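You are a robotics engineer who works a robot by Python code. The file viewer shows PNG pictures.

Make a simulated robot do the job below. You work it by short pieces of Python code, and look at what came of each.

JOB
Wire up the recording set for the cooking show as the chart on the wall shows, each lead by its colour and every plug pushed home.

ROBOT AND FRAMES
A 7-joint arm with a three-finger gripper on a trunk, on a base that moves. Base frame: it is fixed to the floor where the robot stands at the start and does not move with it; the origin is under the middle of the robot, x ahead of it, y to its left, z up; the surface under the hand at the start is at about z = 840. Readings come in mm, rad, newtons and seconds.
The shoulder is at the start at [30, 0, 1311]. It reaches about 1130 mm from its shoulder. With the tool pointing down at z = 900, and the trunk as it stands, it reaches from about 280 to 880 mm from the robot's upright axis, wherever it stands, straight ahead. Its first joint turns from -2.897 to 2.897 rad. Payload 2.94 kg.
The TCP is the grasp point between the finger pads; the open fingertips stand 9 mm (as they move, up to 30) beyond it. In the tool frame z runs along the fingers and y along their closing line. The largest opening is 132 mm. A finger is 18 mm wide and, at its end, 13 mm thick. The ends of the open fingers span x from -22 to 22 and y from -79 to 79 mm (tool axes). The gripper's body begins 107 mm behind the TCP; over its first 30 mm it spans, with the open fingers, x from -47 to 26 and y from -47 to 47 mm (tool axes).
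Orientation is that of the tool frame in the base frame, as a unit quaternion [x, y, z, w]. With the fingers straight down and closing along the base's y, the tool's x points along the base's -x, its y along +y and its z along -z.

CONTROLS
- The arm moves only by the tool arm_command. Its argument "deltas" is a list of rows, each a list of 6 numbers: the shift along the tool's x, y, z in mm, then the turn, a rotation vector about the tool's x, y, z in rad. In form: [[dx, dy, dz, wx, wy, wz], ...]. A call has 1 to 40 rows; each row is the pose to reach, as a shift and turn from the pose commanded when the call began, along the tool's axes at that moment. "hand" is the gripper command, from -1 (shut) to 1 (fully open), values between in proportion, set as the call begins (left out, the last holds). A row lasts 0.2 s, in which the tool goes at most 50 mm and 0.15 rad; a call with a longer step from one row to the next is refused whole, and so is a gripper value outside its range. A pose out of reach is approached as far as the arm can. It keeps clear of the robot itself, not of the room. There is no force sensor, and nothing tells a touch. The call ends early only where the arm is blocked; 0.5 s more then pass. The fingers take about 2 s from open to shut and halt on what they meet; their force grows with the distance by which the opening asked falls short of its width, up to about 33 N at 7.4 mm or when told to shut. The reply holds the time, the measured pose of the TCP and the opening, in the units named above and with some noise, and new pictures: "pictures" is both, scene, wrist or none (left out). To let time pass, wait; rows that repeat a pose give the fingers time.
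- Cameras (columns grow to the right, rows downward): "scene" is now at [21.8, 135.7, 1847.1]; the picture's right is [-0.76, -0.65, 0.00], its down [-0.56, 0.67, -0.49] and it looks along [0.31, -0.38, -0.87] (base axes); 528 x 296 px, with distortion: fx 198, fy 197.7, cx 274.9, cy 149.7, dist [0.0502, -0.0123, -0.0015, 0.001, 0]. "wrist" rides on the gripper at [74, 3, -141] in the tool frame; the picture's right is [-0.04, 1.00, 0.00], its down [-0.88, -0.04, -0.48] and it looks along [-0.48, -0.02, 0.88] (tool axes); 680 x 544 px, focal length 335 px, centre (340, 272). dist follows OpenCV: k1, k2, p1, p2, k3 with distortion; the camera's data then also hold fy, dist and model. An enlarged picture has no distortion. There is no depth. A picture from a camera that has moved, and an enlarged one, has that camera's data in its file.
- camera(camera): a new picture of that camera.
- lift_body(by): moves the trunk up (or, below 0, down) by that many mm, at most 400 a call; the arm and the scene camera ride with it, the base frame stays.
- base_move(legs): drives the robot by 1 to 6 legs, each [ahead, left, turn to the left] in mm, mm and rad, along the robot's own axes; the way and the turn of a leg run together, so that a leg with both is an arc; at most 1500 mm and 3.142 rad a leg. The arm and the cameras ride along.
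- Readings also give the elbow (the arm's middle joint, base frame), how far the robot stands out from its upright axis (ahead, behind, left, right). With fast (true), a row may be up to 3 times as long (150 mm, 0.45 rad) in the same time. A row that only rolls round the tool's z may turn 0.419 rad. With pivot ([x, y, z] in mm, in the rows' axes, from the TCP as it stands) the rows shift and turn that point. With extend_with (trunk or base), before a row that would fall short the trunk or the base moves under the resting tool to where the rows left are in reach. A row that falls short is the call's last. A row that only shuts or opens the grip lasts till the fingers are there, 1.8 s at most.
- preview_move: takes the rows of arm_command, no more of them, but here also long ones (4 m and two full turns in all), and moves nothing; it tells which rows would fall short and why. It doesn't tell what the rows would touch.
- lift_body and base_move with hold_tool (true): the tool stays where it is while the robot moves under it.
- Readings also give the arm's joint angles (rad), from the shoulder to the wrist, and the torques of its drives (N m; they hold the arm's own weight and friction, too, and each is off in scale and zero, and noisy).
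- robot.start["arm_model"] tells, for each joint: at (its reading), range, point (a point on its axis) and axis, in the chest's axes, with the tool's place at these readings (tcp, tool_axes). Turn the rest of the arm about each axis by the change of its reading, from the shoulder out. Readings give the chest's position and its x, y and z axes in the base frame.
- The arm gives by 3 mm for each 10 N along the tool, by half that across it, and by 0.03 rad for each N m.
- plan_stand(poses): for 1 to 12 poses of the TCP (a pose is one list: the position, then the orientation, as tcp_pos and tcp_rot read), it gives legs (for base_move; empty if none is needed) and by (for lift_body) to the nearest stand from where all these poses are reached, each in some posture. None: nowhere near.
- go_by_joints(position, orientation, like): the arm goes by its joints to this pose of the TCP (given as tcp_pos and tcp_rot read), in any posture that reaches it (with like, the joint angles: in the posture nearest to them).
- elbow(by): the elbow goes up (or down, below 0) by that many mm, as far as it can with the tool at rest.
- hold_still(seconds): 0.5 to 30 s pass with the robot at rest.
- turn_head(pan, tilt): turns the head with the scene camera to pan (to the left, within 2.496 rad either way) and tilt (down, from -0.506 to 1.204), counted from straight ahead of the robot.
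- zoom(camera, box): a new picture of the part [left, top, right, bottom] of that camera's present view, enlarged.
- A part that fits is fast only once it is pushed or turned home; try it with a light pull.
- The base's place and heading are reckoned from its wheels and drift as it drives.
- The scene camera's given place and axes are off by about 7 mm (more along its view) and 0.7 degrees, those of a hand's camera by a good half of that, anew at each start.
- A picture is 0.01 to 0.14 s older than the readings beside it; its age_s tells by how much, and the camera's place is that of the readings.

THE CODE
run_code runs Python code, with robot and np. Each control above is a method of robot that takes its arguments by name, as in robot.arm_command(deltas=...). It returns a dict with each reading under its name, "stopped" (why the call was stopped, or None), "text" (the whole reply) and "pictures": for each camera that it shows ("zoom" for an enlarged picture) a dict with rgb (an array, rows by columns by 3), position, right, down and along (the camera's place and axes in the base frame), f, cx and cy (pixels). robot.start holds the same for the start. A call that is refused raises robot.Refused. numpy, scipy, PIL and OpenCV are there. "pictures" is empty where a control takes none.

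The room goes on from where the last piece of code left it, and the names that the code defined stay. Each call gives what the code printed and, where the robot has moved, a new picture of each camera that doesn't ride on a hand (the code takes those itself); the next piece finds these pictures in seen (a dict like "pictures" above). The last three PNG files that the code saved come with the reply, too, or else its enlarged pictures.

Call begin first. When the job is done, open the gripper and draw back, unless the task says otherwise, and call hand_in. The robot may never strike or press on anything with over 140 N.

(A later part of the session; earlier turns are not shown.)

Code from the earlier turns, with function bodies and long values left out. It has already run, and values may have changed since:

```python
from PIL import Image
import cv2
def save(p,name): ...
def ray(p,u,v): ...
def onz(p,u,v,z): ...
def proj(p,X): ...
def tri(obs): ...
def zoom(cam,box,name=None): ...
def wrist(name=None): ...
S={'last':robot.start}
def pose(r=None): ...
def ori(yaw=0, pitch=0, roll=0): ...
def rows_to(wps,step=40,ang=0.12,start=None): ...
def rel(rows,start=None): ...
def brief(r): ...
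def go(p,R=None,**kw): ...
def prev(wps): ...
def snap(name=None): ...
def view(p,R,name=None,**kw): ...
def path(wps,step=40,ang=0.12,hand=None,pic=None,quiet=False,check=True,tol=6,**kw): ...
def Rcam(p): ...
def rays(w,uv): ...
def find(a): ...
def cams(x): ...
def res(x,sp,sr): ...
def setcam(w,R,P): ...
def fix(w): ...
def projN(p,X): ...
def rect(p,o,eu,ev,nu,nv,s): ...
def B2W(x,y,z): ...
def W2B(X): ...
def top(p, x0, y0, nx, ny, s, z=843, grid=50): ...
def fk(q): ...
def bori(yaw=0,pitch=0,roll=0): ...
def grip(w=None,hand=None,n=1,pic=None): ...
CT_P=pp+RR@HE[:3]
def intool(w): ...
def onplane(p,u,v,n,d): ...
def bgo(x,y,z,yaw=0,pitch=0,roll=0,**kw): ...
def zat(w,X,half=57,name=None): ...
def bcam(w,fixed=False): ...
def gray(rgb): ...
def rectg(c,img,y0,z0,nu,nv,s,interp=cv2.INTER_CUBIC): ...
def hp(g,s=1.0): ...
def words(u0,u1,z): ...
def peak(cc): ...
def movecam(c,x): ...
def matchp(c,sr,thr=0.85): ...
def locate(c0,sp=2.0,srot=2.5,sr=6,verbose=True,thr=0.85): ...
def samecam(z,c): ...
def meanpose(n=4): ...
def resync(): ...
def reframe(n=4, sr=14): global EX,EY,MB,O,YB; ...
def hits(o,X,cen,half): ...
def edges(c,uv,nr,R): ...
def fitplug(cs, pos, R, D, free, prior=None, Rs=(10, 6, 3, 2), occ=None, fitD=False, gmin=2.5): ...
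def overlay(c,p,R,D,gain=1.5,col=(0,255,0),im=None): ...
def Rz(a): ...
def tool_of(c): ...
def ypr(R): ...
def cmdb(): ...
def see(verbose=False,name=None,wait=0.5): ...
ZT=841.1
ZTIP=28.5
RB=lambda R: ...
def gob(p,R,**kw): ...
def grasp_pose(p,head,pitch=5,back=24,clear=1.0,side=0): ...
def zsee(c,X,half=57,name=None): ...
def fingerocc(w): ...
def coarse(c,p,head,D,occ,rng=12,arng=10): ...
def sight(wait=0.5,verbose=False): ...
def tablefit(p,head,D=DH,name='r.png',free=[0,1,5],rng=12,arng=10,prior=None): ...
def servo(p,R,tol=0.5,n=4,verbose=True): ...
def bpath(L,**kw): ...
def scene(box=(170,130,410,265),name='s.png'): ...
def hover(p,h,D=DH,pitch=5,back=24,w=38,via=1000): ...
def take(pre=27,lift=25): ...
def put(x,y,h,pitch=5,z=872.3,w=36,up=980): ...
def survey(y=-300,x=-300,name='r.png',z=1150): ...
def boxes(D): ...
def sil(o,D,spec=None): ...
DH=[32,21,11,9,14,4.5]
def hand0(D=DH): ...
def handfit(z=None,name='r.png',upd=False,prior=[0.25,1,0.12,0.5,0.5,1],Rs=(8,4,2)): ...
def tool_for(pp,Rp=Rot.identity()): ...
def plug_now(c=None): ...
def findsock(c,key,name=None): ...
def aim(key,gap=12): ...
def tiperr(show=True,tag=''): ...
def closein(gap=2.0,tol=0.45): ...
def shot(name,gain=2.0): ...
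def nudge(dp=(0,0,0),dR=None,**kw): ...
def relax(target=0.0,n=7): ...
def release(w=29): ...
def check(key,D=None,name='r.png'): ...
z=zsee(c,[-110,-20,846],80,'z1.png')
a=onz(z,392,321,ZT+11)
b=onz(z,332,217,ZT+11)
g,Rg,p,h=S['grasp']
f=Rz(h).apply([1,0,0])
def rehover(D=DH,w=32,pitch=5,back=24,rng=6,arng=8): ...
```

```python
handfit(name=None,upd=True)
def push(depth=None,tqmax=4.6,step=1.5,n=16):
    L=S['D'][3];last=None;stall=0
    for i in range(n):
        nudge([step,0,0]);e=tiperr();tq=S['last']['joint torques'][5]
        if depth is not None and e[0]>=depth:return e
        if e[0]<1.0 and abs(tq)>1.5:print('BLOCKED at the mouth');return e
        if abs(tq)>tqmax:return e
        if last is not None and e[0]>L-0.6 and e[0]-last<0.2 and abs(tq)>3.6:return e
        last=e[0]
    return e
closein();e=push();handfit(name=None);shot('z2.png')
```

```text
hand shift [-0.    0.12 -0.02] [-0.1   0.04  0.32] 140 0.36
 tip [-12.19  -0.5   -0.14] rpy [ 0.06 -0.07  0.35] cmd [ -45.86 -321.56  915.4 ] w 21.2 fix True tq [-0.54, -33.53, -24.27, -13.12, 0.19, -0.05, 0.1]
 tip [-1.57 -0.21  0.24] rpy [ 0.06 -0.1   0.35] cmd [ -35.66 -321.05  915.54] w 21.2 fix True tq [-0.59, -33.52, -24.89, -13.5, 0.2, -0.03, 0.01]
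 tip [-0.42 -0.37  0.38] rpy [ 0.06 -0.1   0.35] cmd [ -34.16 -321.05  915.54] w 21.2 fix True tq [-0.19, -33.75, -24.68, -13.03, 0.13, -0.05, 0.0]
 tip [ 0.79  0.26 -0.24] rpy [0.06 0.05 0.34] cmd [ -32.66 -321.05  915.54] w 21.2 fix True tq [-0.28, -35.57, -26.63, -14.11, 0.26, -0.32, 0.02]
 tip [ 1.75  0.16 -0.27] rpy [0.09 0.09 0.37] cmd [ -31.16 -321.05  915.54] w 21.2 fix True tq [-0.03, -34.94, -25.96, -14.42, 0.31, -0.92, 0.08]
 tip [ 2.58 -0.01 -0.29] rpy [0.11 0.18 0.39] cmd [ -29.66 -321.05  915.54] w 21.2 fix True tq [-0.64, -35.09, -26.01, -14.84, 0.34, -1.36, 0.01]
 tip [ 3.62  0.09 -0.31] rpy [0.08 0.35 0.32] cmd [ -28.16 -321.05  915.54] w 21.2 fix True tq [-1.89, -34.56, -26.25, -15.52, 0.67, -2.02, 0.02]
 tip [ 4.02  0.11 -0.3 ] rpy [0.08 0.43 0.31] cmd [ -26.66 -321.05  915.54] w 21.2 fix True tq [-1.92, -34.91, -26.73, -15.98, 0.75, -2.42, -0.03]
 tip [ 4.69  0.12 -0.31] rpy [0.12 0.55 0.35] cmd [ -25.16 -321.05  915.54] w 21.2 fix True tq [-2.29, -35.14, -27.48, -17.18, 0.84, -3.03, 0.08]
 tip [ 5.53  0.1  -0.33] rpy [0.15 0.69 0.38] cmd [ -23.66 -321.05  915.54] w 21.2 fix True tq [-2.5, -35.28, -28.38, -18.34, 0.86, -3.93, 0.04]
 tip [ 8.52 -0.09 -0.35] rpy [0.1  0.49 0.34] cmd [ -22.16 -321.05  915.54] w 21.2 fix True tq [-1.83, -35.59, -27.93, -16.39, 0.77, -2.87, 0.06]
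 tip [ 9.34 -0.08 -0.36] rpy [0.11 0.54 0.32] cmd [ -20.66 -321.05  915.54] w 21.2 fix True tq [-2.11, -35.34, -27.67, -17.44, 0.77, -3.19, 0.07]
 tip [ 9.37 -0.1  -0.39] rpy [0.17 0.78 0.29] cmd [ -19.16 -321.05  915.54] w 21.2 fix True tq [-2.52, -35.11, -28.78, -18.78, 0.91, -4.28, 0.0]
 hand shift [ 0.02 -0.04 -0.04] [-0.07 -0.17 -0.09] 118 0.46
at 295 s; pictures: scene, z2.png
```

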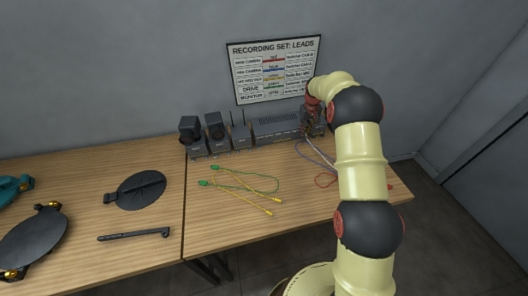

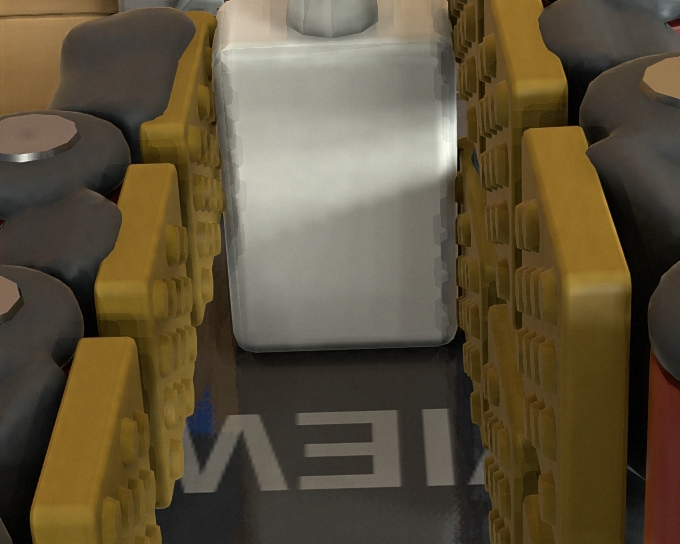

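```python
def finish(key,w=29):
    relax();nudge([-1.5,0,0]);tiperr(tag='pull');nudge([2.5,0,0]);tiperr();relax()
    release(w);grip(56);check(key,name='z1.png')
finish('VIEW')
bpath([(-110,-320,1020,0,5)],quiet=True);c=survey(-260,-260,z=1200)
```

```text
relax tip [ 9.39 -0.1  -0.35] rpy [0.07 0.44 0.25] cmd [ -22.16 -321.05  915.54] w 21.2 fix True tq [-2.42, -36.46, -27.27, -16.03, 0.82, -2.65, -0.02]
relax tip [ 9.4  -0.12 -0.28] rpy [ 0.02 -0.1   0.29] cmd [ -25.16 -321.05  915.54] w 21.2 fix True tq [-0.83, -35.73, -24.82, -11.92, 0.37, 0.37, -0.04]
relax tip [ 9.4  -0.12 -0.27] rpy [ 0.02 -0.16  0.29] cmd [ -24.57 -321.05  915.54] w 21.2 fix True tq [-0.68, -35.6, -25.24, -12.52, 0.39, 0.64, -0.03]
relax tip [ 9.39 -0.11 -0.29] rpy [0.1  0.19 0.34] cmd [ -23.55 -321.05  915.54] w 21.2 fix True tq [-0.41, -36.35, -27.64, -15.43, 0.35, -0.94, -0.01]
relax tip [ 9.38 -0.11 -0.27] rpy [ 0.03 -0.01  0.31] cmd [ -25.05 -321.05  915.54] w 21.2 fix True tq [-0.5, -37.41, -25.94, -13.15, 0.3, 0.37, 0.01]
relax tip [ 9.38 -0.1  -0.26] rpy [0.05 0.06 0.33] cmd [ -24.46 -321.05  915.54] w 21.2 fix True tq [-0.65, -36.76, -27.04, -14.37, 0.26, -0.04, -0.02]
pull tip [ 9.37 -0.11 -0.27] rpy [ 0.02 -0.15  0.31] cmd [ -25.96 -321.05  915.54] w 21.2 fix True tq [0.02, -35.64, -24.66, -12.06, 0.24, 0.49, -0.01]
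 tip [ 9.37 -0.11 -0.29] rpy [0.1  0.21 0.35] cmd [ -23.46 -321.05  915.54] w 21.2 fix True tq [-0.43, -36.76, -27.7, -15.54, 0.23, -1.01, -0.01]
relax tip [ 9.37 -0.11 -0.27] rpy [ 0.02 -0.12  0.31] cmd [ -25.07 -321.05  915.54] w 21.2 fix True tq [-0.48, -35.7, -24.92, -12.55, 0.24, 0.29, 0.0]
VIEW body front at [0.06 0.35 0.  ] [0.   0.   0.47] {'n': 118, 'med': 0.26, 'sd': array([0.03, 0.04, 0.11])}
at 313 s; pictures: scene, z1.png, r.png
```

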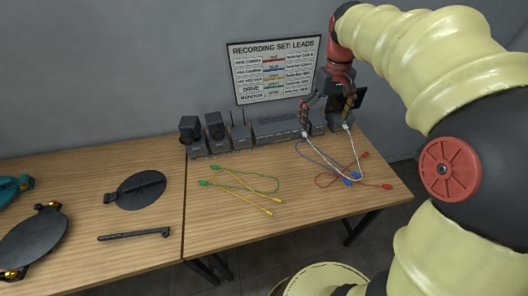

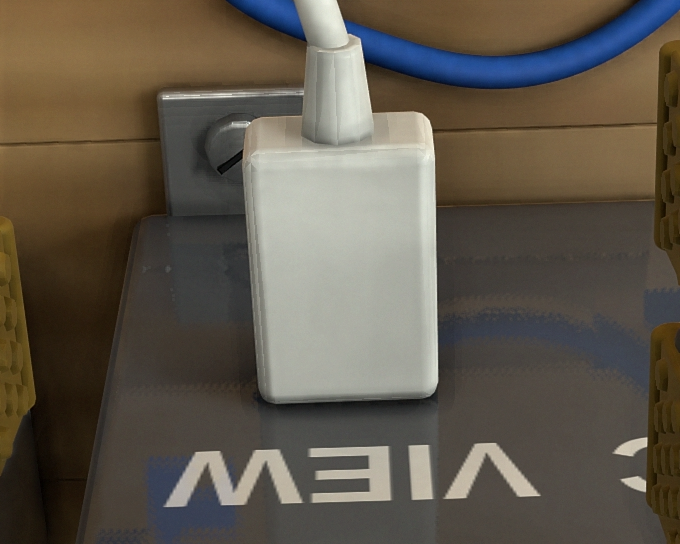

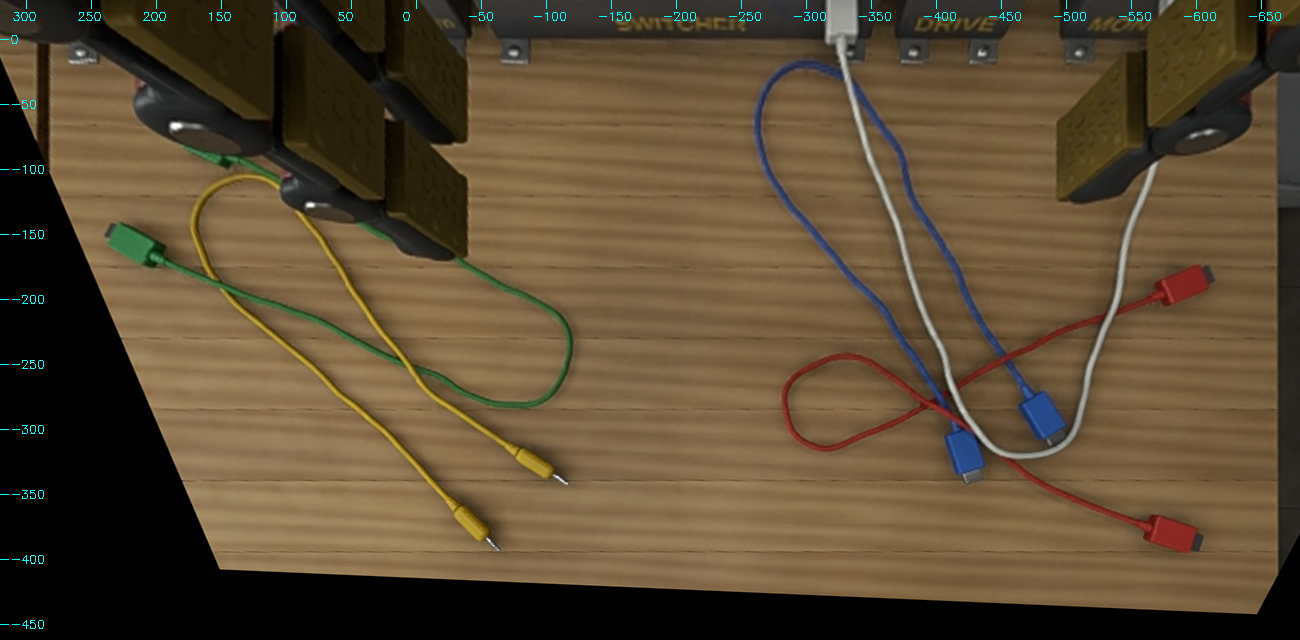

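```python
bpath([(-300,-450,1000,0,0)],quiet=True);c=sight();save(c,'w.png');z=zsee(c,[-290,-440,846],110,'z1.png')
bpath([(-250,-360,1010,-70,10)],quiet=True);c=sight();save(c,'w2.png')
```

```text
at 318 s; pictures: scene, w.png, z1.png, w2.png
```

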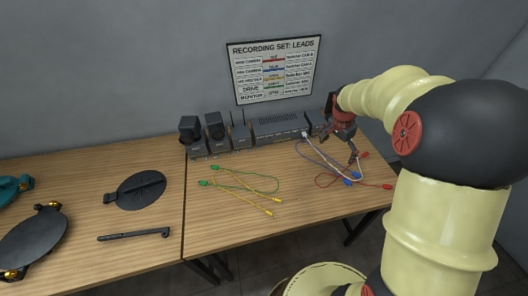

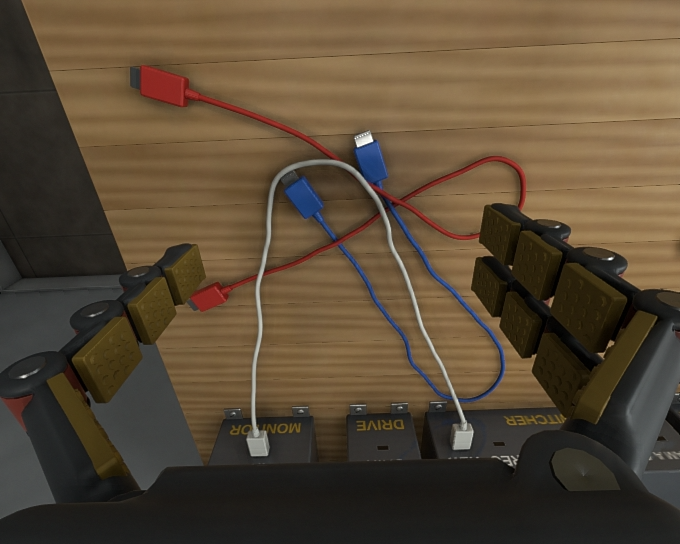

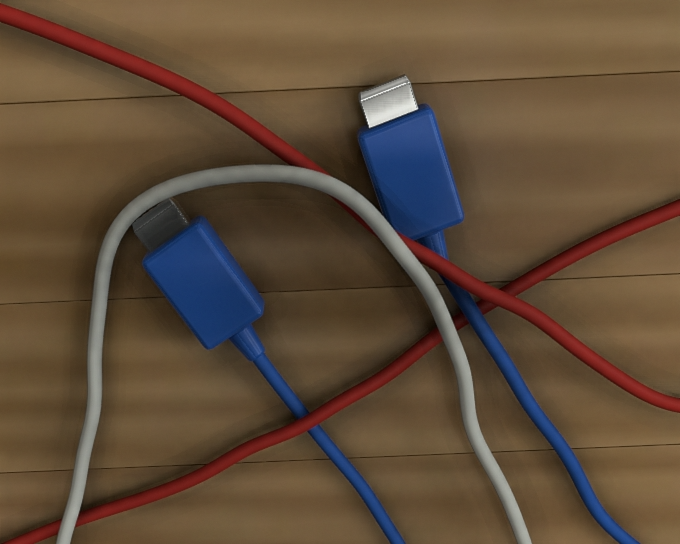

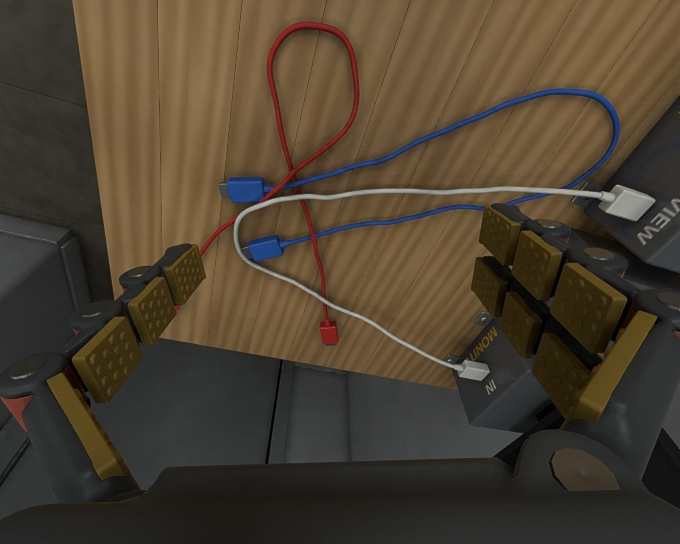

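```python
bpath([(-230,-200,1060,0,10),(-210,120,1020,0,12)],quiet=True);c=sight(verbose=True);save(c,'w.png')
Ga=zsee(c,[-80,170,846],57,'z1.png');Gb=zsee(c,[-158,215,846],57,'z2.png');print(S['last']['joint angles'])
```

```text
locate n 28 d [-0.85 -1.26  0.32 -1.36  0.6  -0.57] sd [0.45 0.29 0.49 0.47 1.6  0.56] rms 0.036
[-0.585, 0.113, 0.393, 1.623, -0.134, 0.831, 0.604]
at 324 s; pictures: scene, w.png, z1.png, z2.png
```

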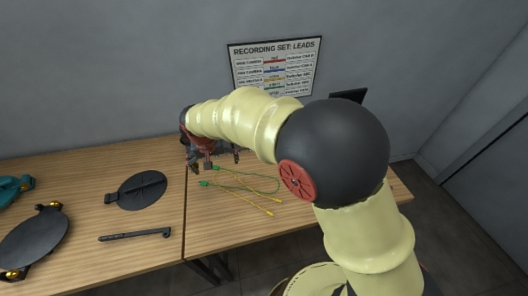

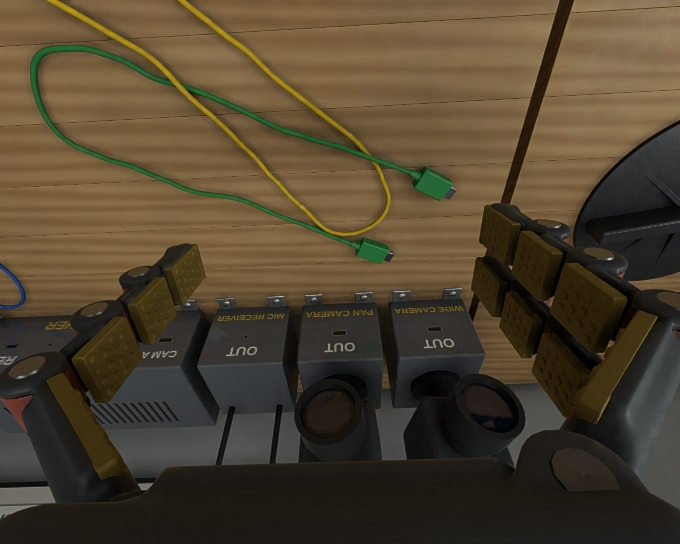

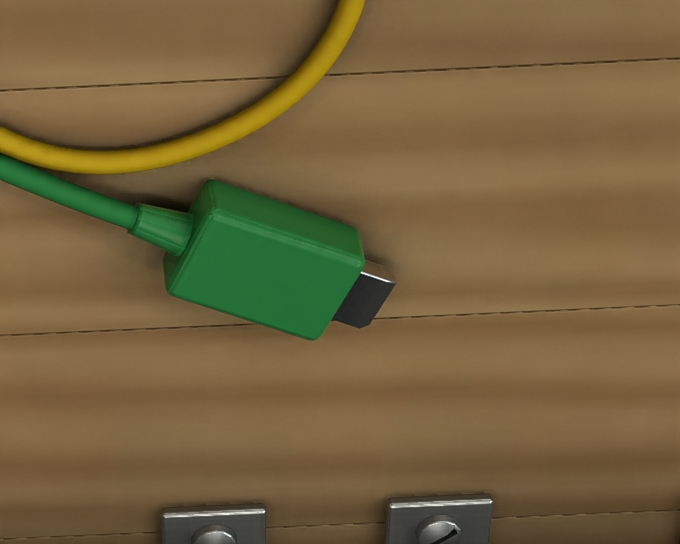

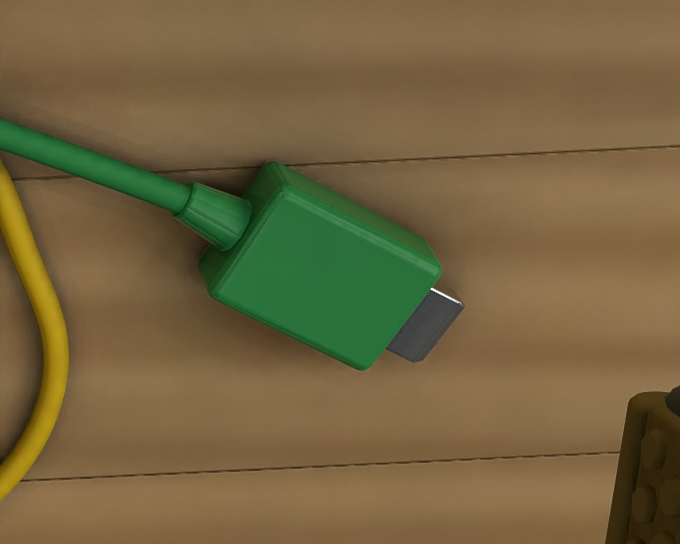

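```python
cG=c
bpath([(-150,130,1075,50,10)],quiet=True) if False else None
bpath([(-200,140,990,55,12)],quiet=True);c=sight(verbose=True);Gc=zsee(c,[-158,215,846],57)
a=onz(Gb,402,320,ZT+11);b=onz(Gb,245,238,ZT+11);h=np.degrees(np.arctan2(*(a-b)[1::-1]));print(a,h,np.linalg.norm(a-b))
p,R,D,info=fitplug([Gb,Gc],[a[0],a[1],846.6],Rz(h),[32,21,11,9,12,4.5],[0,1,2,5],Rs=(14,8,5,3,2),fitD=True);print(p,R.as_euler('xyz',degrees=True),D,info)
Image.fromarray(np.hstack([overlay(q,p,R,D) for q in(Gb,Gc)])).save('r.png')
for uv in[(140,176),(165,184),(197,193),(240,198),(290,222)]:print(onz(cG,*uv,843.5))
```

```text
locate n 13 d [-0.36  0.28  1.38 -1.06 -0.1   0.07] sd [0.49 0.66 0.54 1.25 1.92 1.32] rms 0.031
[-152.977  224.114  852.1  ] 60.103277303737826 30.665511403595083
[-152.918  224.361  847.635] [ 0.     0.    60.668] [31.193 20.392 11.922  9.125 12.127  4.665] {'n': 263, 'med': 0.21, 'sd': array([0.09, 0.08, 0.14, 0.12, 0.13, 0.05, 0.2 , 0.33, 0.31, 0.97])}
[-180.43   -62.442  843.5  ]
[-171.334  -42.34   843.5  ]
[-160.513  -15.139  843.5  ]
[-152.985   25.05   843.5  ]
[-123.028   70.085  843.5  ]
at 327 s; pictures: scene, r.png
```

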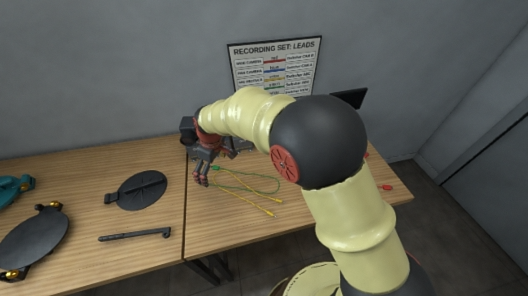

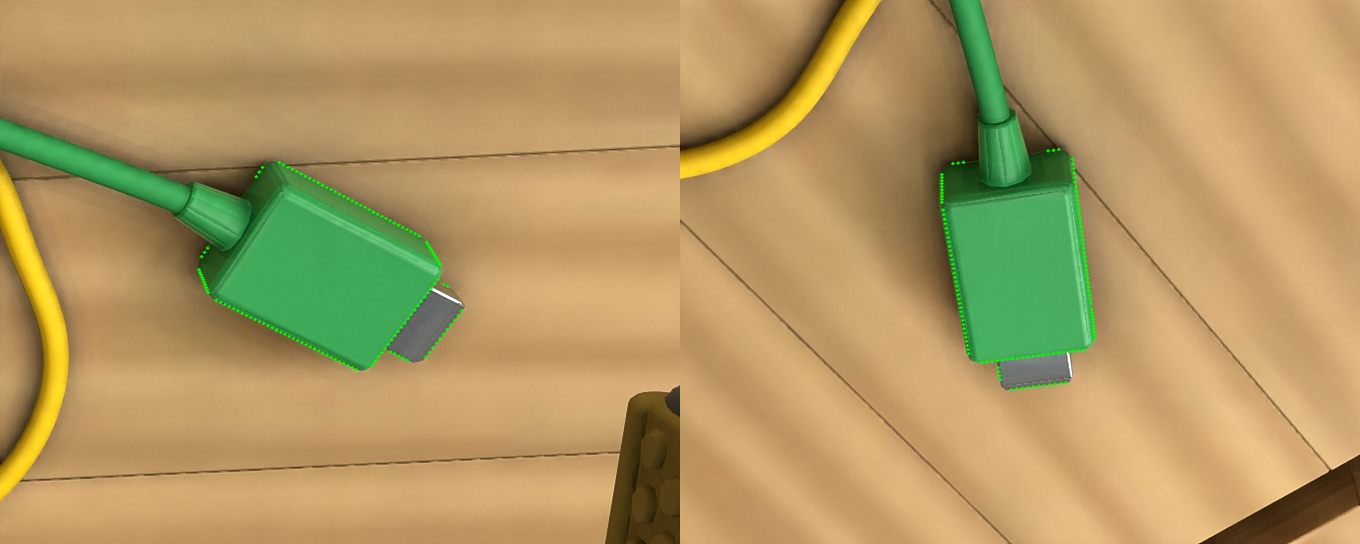

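```python
DU=[32,21,11,9,12,4.5]
def cable_grab(x,y,h,z=869.3):
    grip(26);bpath([(x,y,990,h,0),(x,y,885,h,0)],quiet=True);servo(np.array([x,y,885.]),ori(h,0),n=1,verbose=False);save(S['cam'],'w1.png')
    grip(16);nudge([0,0,z-885],step=5);print(tool_of(sight())[0]);grip(hand=-1);r=robot.hold_still(seconds=0.8);S['last']=r;print('width',r['width'])
bpath([(-220,60,1010,60,5)],quiet=True)
cable_grab(-171,-42,67)
nudge([0,0,8]);w=snap('w2.png')
```

```text
[-170.729  -41.911  870.805]
width 0.0
at 340 s; pictures: scene, w1.png, w2.png
```

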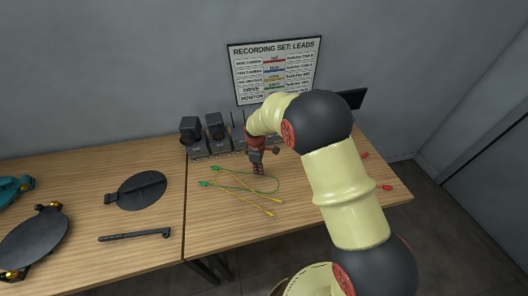

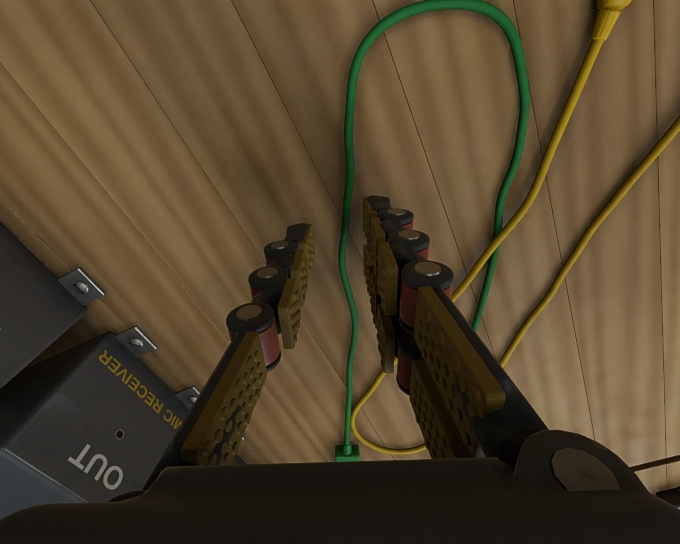

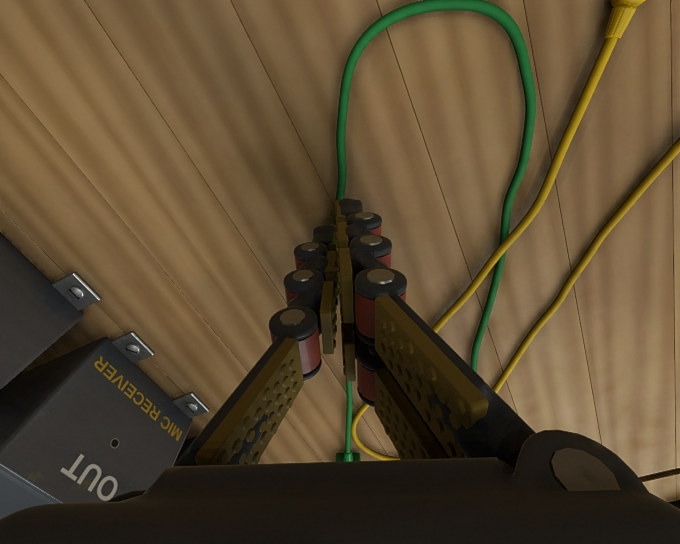

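```python
grip(12)
for dz in (-6,-2,-1,-1,-1,-1):
    nudge([0,0,dz],step=4);p=tool_of(sight())[0];print(cmdb()[0][2].round(2),p,S['last']['joint torques'][1:4],S['last']['width'])
    if p[2]-cmdb()[0][2]>2.6:break
grip(hand=-1);r=robot.hold_still(seconds=0.8);S['last']=r;print('width',r['width'],tool_of(sight())[0])
nudge([0,0,12],step=5);w=snap('w2.png');print(S['last']['width'])
```

```text
870.56 [-170.96   -41.561  872.453] [-26.31, -22.17, -10.92] 12.1
868.56 [-171.091  -41.408  870.702] [-27.1, -21.84, -11.18] 12.1
867.56 [-170.7    -41.474  868.94 ] [-27.21, -21.89, -10.5] 12.1
866.56 [-170.774  -41.408  868.63 ] [-26.39, -21.22, -10.3] 12.1
865.56 [-170.837  -41.384  868.629] [-25.64, -20.71, -9.76] 11.6
width 3.6 [-170.69   -41.273  868.138]
3.6
at 350 s; pictures: scene, w2.png
```

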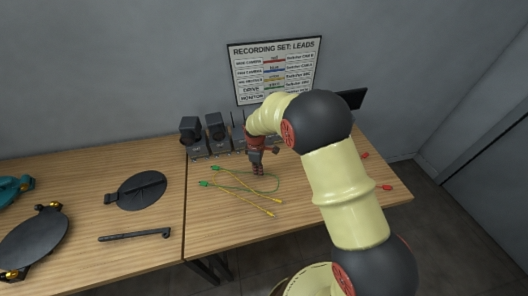

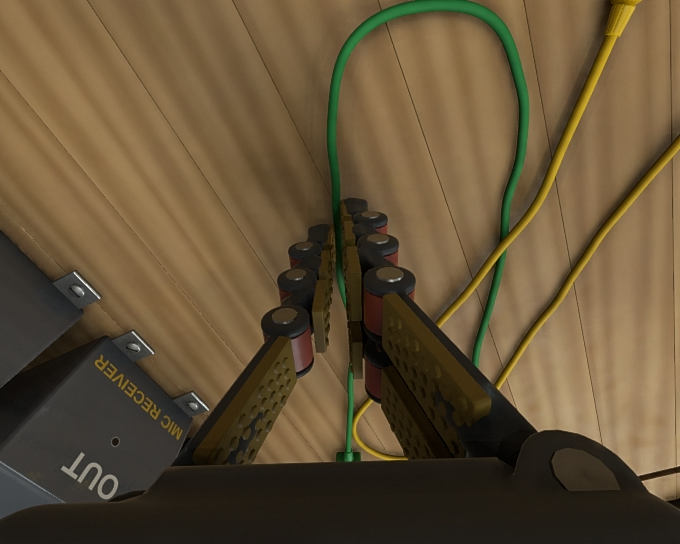

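```python
bpath([(-172,-110,890,78,0),(-175,-200,885,85,0),(-175,-200,873,85,0)],step=12);grip(30);nudge([0,0,80])
bpath([(-200,-40,1010,40,8)],quiet=True);grip(hand=1);c=sight();save(c,'w.png')
```

```text
t 353.2 tcp [ 598.3 -209.3  875. ] yaw/pitch/roll [88.7   0.08  0.08] w 3.6 err [0.629 0.084 2.   ] stop None
at 359 s; pictures: scene, w.png
```

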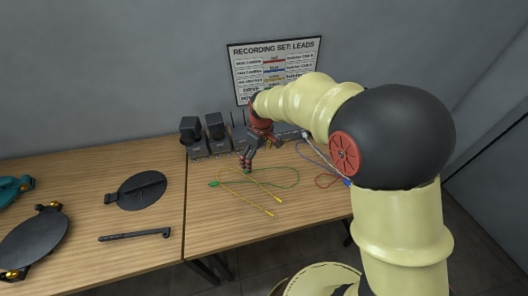

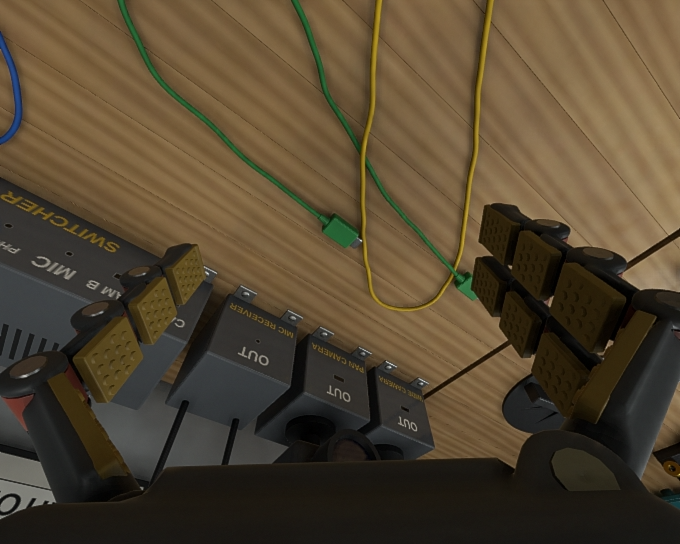

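```python
z=zsee(c,onz(c,342,232,846),57);a=onz(c,352,241,ZT+11);b=onz(c,329,225,ZT+11);h=np.degrees(np.arctan2(*(a-b)[1::-1]));print(a,h)
p,h=hover(a,h,D=DU,w=34)
z=S['z'];print(fitplug([z],p,Rz(h),DU,[0,1,5],Rs=(5,3,2),fitD=True,prior=None)[2:])
```

```text
[-142.221   23.749  852.1  ] 88.71746887316547
t 364.8 tcp [615.6 -10.7 918.5] yaw/pitch/roll [92.43  5.11 -0.03] w 34.4 err [-0.939 -0.303  1.091] stop None
plug [-141.482   24.618  846.6  ] [ 0.     0.    88.352] {'n': 137, 'med': 0.49, 'sd': array([0.05, 0.04, 0.15])} sight
 servo 0 err [-0.21 -1.02 -1.25] [-0.1  -0.13 -0.26] True
 servo 1 err [ 0.33  0.07 -0.26] [0.05 0.3  0.23] True
plug [-141.434   24.646  846.6  ] [ 0.     0.    88.221] {'n': 137, 'med': 0.41, 'sd': array([0.04, 0.03, 0.11])} sight
(array([  31.592,   20.826,   11.674, -271.65 , -107.837,  850.946]), {'n': 111, 'med': 0.36, 'sd': array([  0.04,   0.2 ,   0.11,   0.33,   0.04,   0.64,  29.1 , 434.28,  87.55])})
at 368 s; pictures: scene, r.png, w.png
```

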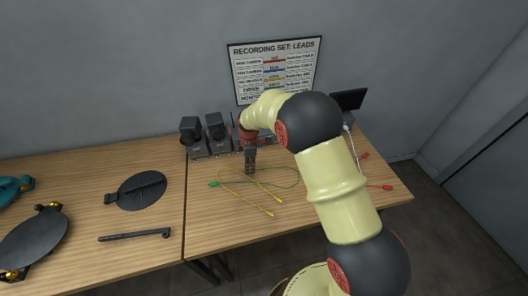

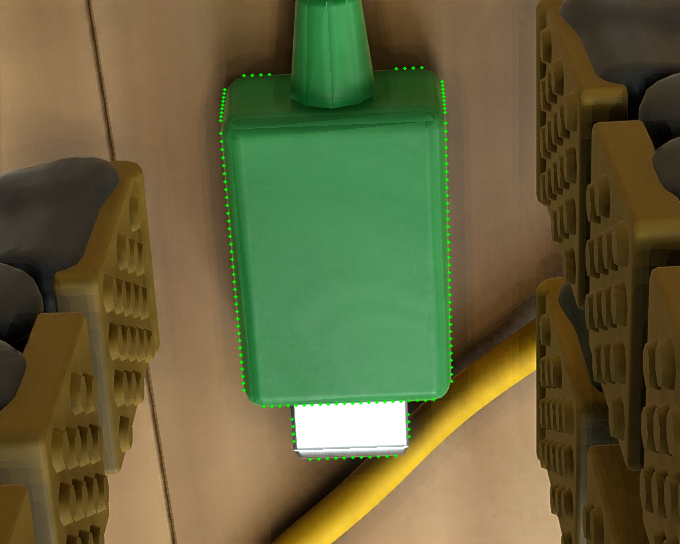

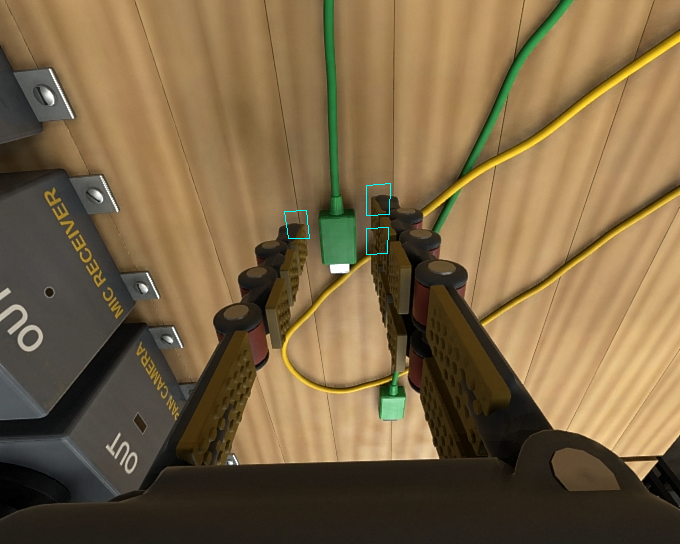

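```python
take(pre=26,lift=25);hand0(DU);handfit(S['g1']);w=snap('w.png')
```

```text
before closing [-0.135  0.659  0.192] [88.61  4.67 -0.04]
closed [0.629 0.506 0.322] [88.6   4.61  0.  ] 21.0
lifted 21.0
in hand [-24.139   0.248  28.162] [-0.036  4.611 -0.405] {'n': 137, 'med': 0.39, 'sd': array([0.03, 0.02, 0.1 ])}
 hand shift [-0.01  0.04 -0.06] [0.1 0.5 0.5] 134 0.6
at 377 s; pictures: scene, z2.png, r.png, w.png
```

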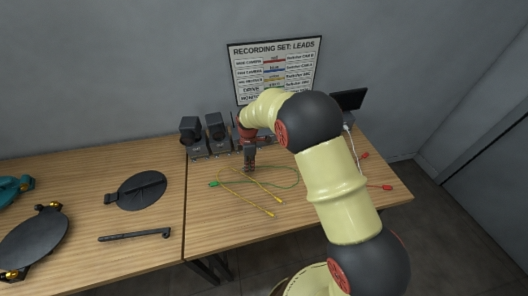

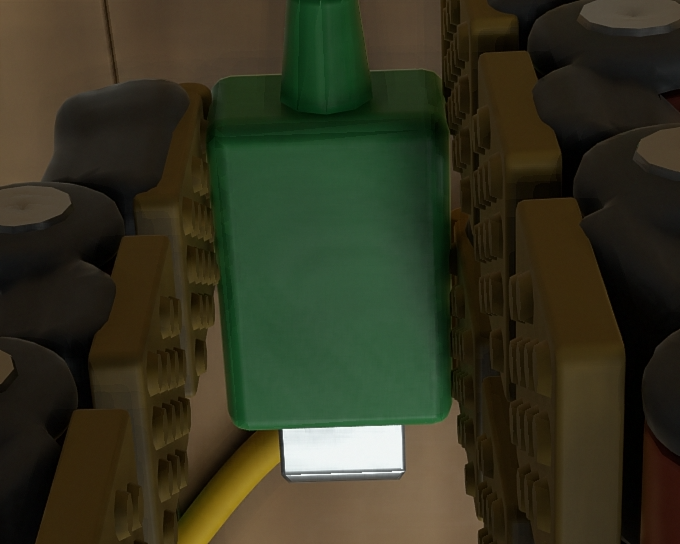

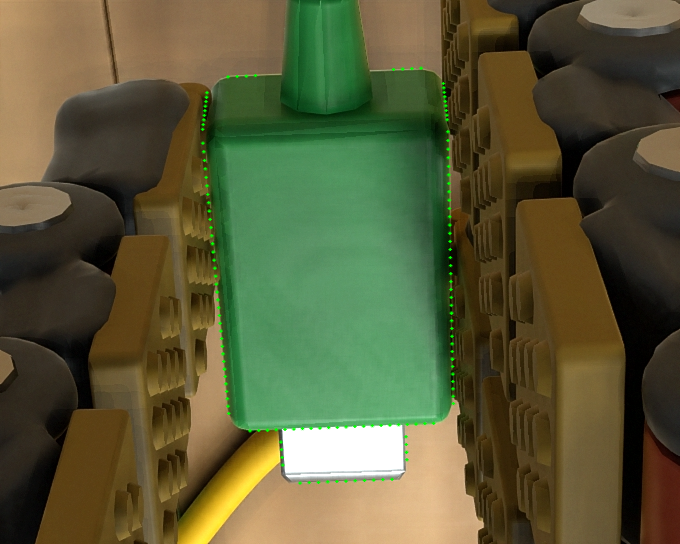

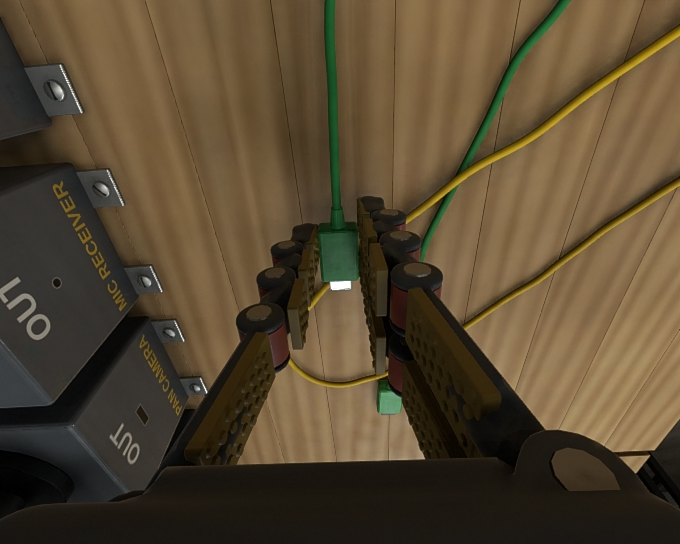

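```python
bpath([(-130,-30,980,70,5),(-100,-150,1000,25,5),(-100,-300,990,-15,5),(-95,-410,960,-15,5)],step=18);scene((150,130,400,270))
aim('DRIVE')
```

```text
t 384.0 tcp [ 690.6 -413.6  959. ] yaw/pitch/roll [-11.27   4.85  -0.1 ] w 21.0 err [-0.991 -0.061 -1.   ] stop None
t 386.2 tcp [ 739.  -409.6  917.7] yaw/pitch/roll [4.36 4.82 0.05] w 20.9 err [-0.17   0.871  0.969] stop None
 servo 0 err [ 0.93 -0.65 -0.18] [-0.12  0.17 -0.16] True
 servo 1 err [-0.13  0.11 -0.33] [-0.1   0.16 -0.14] True
locate n 15 d [-1.3   1.59  0.05 -0.02 -0.51  0.57] sd [0.19 0.12 0.15 0.36 1.14 0.33] rms 0.032
 hand shift [ 0.01  0.12 -0.11] [ 0.1  -0.28  0.34] 133 0.58
 socket DRIVE [ 0.   -0.01 -0.09] ncc 0.95
tip - socket [-11.805   0.04    0.519] plug rpy [ 0.102 -0.153  0.143]
at 388 s; pictures: scene, s.png, w.png, z1.png
```

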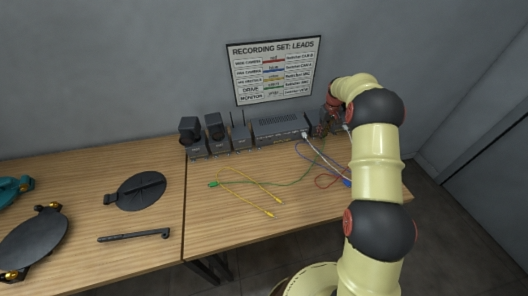

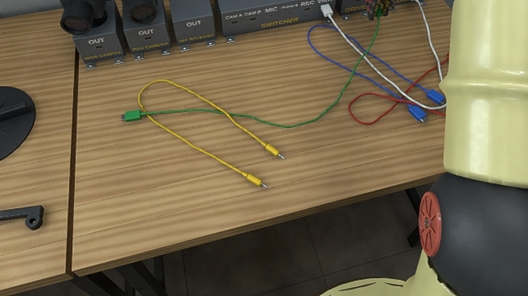

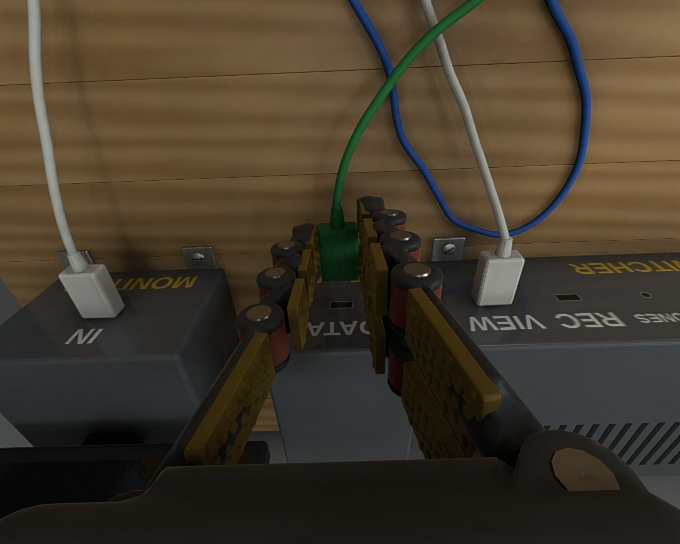

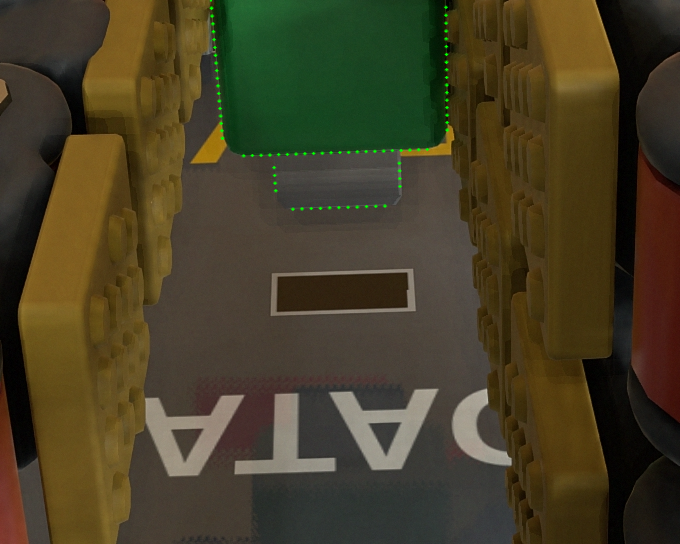

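```python
handfit(name=None,upd=True);S['sock']=S['sock']+[0,0,-0.35]
closein();e=push();handfit(name=None);shot('z2.png')
```

```text
hand shift [ 0.01  0.12 -0.1 ] [ 0.1  -0.26  0.34] 133 0.58
 tip [-11.75   0.24   0.71] rpy [ 0.21 -0.41  0.48] cmd [ -46.4  -410.78  916.55] w 20.9 fix True tq [-0.65, -35.4, -25.04, -13.16, 0.11, -0.14, 0.01]
 tip [-2.46  0.19  0.29] rpy [ 0.22 -0.45  0.49] cmd [ -36.64 -411.02  915.84] w 20.9 fix True tq [-0.2, -35.52, -25.42, -13.48, 0.2, -0.01, 0.11]
 tip [-1.05  0.33  0.4 ] rpy [ 0.22 -0.46  0.49] cmd [ -35.14 -411.02  915.84] w 20.9 fix True tq [-0.41, -34.96, -25.59, -13.6, 0.16, -0.02, 0.01]
 tip [ 0.75  0.6  -0.15] rpy [ 0.21 -0.24  0.47] cmd [ -33.64 -411.02  915.84] w 20.9 fix True tq [-0.58, -37.71, -27.32, -14.37, 0.37, -0.29, 0.06]
 tip [ 1.4   0.75 -0.08] rpy [ 0.24 -0.03  0.48] cmd [ -32.14 -411.02  915.84] w 20.9 fix True tq [-1.15, -39.54, -29.59, -16.18, 0.4, -0.77, -0.04]
 tip [ 2.61  0.47 -0.15] rpy [ 0.24 -0.02  0.49] cmd [ -30.64 -411.02  915.84] w 20.9 fix True tq [-1.14, -38.75, -29.0, -16.46, 0.57, -1.29, 0.04]
 tip [ 3.13  0.4  -0.21] rpy [0.27 0.1  0.53] cmd [ -29.14 -411.02  915.84] w 20.9 fix True tq [-1.34, -39.08, -29.49, -17.07, 0.66, -2.08, 0.06]
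 tip [ 4.25  0.17 -0.18] rpy [0.3  0.2  0.56] cmd [ -27.64 -411.02  915.84] w 20.9 fix True tq [-1.85, -39.72, -30.44, -18.23, 0.74, -2.68, 0.1]
 tip [ 4.91  0.07 -0.2 ] rpy [0.25 0.36 0.49] cmd [ -26.14 -411.02  915.84] w 20.9 fix True tq [-2.81, -39.79, -30.8, -19.14, 1.14, -3.24, 0.06]
 tip [ 5.52  0.07 -0.21] rpy [0.27 0.49 0.5 ] cmd [ -24.64 -411.02  915.84] w 20.9 fix True tq [-3.26, -39.48, -31.02, -19.19, 1.27, -3.85, 0.07]
 tip [ 8.75 -0.07 -0.21] rpy [0.27 0.24 0.52] cmd [ -23.14 -411.02  915.84] w 20.9 fix True tq [-1.73, -41.08, -30.38, -17.76, 0.88, -2.83, 0.02]
 tip [ 9.32 -0.07 -0.24] rpy [0.26 0.28 0.47] cmd [ -21.64 -411.02  915.84] w 20.9 fix True tq [-2.64, -39.68, -30.1, -17.83, 1.11, -2.98, 0.04]
 tip [ 9.5  -0.06 -0.26] rpy [0.31 0.49 0.43] cmd [ -20.14 -411.02  915.84] w 20.9 fix True tq [-3.26, -39.71, -31.4, -19.29, 1.21, -3.97, -0.03]
 hand shift [ 0.13 -0.09 -0.06] [-0.05  0.08 -0.27] 114 0.42
at 401 s; pictures: scene, z2.png
```

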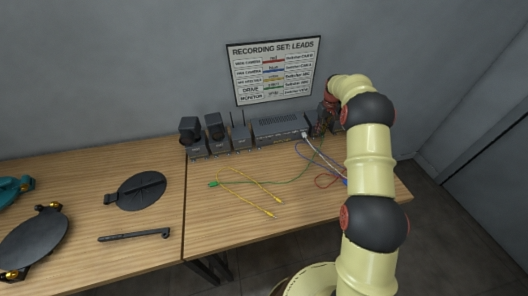

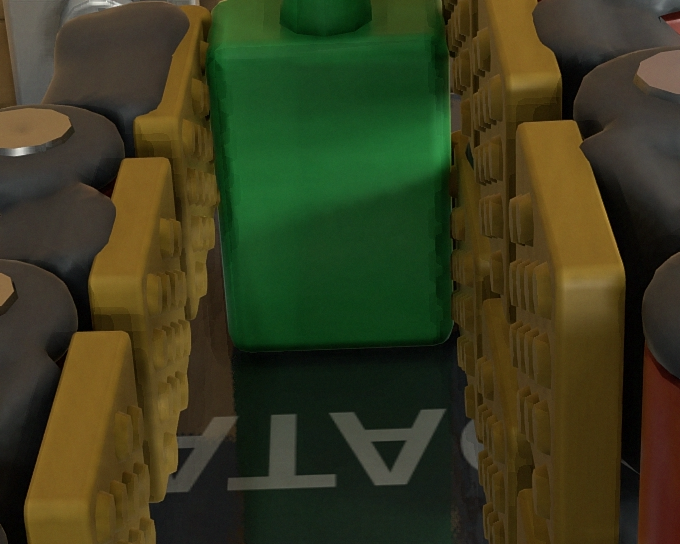

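```python
nudge([1,0,0]);tiperr()
def relax(target=0.0,n=5):
    for i in range(n):
        tq=S['last']['joint torques'][5]
        if abs(tq-target)<0.5:break
        nudge([np.clip((tq-target)*1.1,-3,3),0,0]);tiperr(tag='relax')
finish('DRIVE')
bpath([(-110,-410,1020,0,5),(-330,-70,1000,0,5)],quiet=True);grip(hand=1);c=sight();save(c,'w.png');Ya=zsee(c,[-330,-95,846],57,'z2.png');cY=c
```

```text
tip [ 9.52 -0.09 -0.3 ] rpy [0.37 0.65 0.41] cmd [ -19.14 -411.02  915.84] w 20.9 fix True tq [-4.04, -40.09, -31.81, -20.97, 1.39, -5.07, -0.01]
relax tip [ 9.54 -0.08 -0.23] rpy [0.25 0.26 0.35] cmd [ -22.14 -411.02  915.84] w 20.9 fix True tq [-2.83, -40.72, -29.96, -18.02, 1.22, -3.07, -0.06]
relax tip [ 9.58 -0.05 -0.18] rpy [ 0.15 -0.2   0.39] cmd [ -25.14 -411.02  915.84] w 20.9 fix True tq [-1.38, -39.87, -27.79, -14.47, 0.53, -0.2, -0.03]
pull tip [ 9.57 -0.04 -0.14] rpy [ 0.17 -0.51  0.44] cmd [ -26.64 -411.02  915.84] w 20.9 fix True tq [0.51, -39.13, -26.65, -12.72, 0.08, 1.11, -0.08]
 tip [ 9.54 -0.05 -0.18] rpy [ 0.25 -0.03  0.45] cmd [ -24.14 -411.02  915.84] w 20.9 fix True tq [-1.14, -40.17, -29.84, -16.64, 0.55, -1.05, -0.03]
relax tip [ 9.54 -0.06 -0.17] rpy [ 0.2  -0.15  0.43] cmd [ -25.3  -411.02  915.84] w 20.9 fix True tq [-1.67, -39.71, -28.82, -15.9, 0.62, -0.89, -0.01]
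relax tip [ 9.55 -0.05 -0.15] rpy [ 0.16 -0.21  0.39] cmd [ -26.28 -411.02  915.84] w 20.9 fix True tq [-1.45, -40.54, -28.09, -14.36, 0.56, 0.23, 0.0]
DRIVE body front at [ 0.12 -0.13  0.  ] [ 0.    0.   -0.27] {'n': 118, 'med': 0.48, 'sd': array([0.04, 0.04, 0.13])}
at 418 s; pictures: scene, z1.png, w.png, z2.png
```

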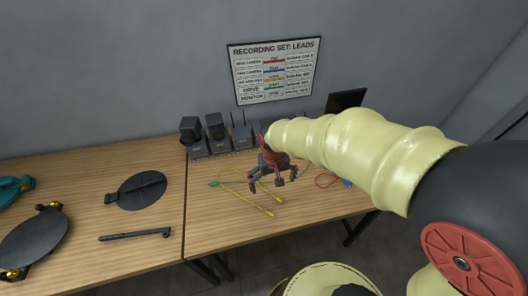

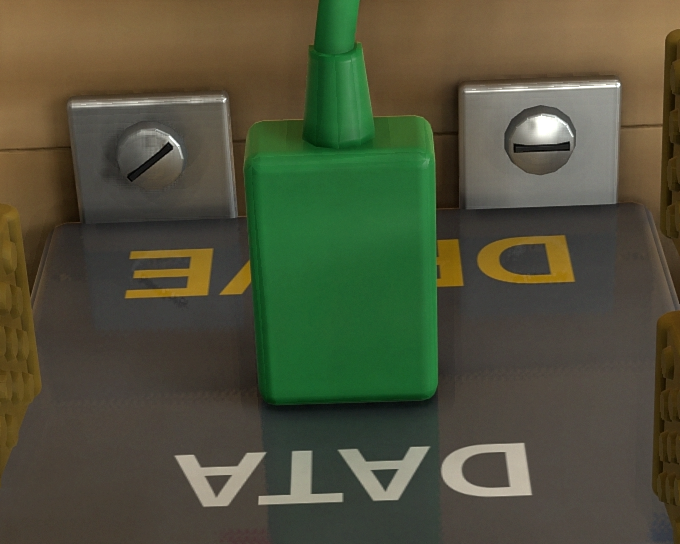

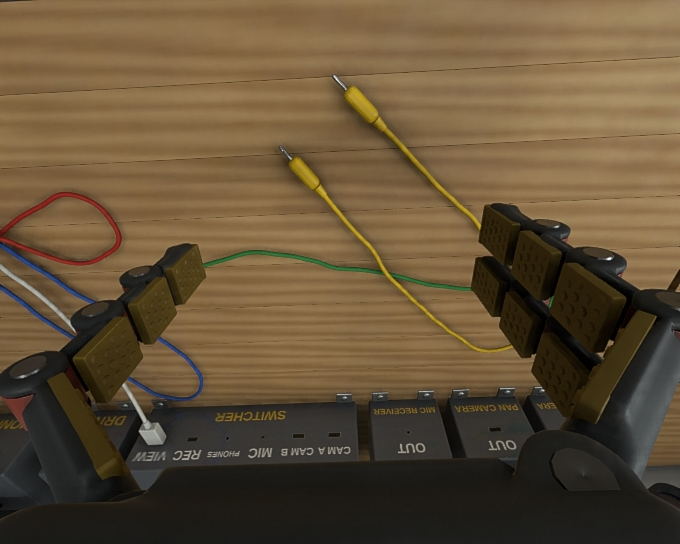

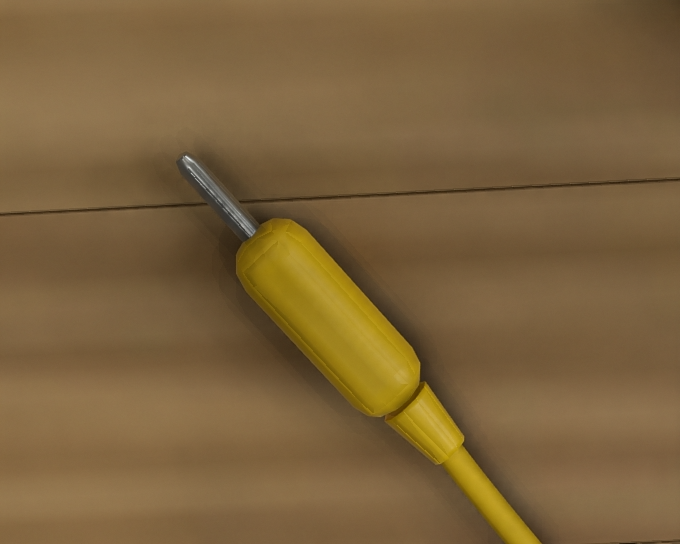

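```python
a=onz(Ya,183,155,ZT+5.5);b=onz(Ya,405,402,ZT+5.5);h=np.degrees(np.arctan2(*(a-b)[1::-1]));print(a,b,h,np.linalg.norm(a-b))
f=Rz(h).apply([1,0,0]);m=(a+b)/2
grip(60);R=ori(h,0);pc=m+[0,0,200];gob(pc-R.apply(CT_P)+[0,0,70],R);gob(pc-R.apply(CT_P),R);print(S['last']['joint angles'])
c=sight();Yb=zsee(c,m,57,'z1.png')
l=Rz(h).apply([0,1,0]);im=rect(Yb,m-f*40+l*15,f,-l,1200,450,15).copy()
for x in range(0,80,5):cv2.line(im,(x*15,0),(x*15,15),(0,255,255),1);cv2.putText(im,str(x),(x*15+2,28),0,0.45,(0,255,255),1)
Image.fromarray(im).save('r.png')
```

```text
[-347.541 -115.338  846.6  ] [-311.072  -87.76   846.6  ] -142.90356836271357 45.72188880747642
t 424.6 tcp [ 381.6 -163.8  980.3] yaw/pitch/roll [-139.04   -0.03    0.25] w 59.4 err [-0.552 -0.259  2.48 ] stop None
t 426.3 tcp [ 382.4 -164.3  909.7] yaw/pitch/roll [-138.78   -0.25   -0.03] w 59.4 err [ 0.248 -0.759  1.88 ] stop None
[-0.093, -0.25, 0.628, 2.108, 0.005, 0.649, 2.513]
at 427 s; pictures: scene, z1.png, r.png
```

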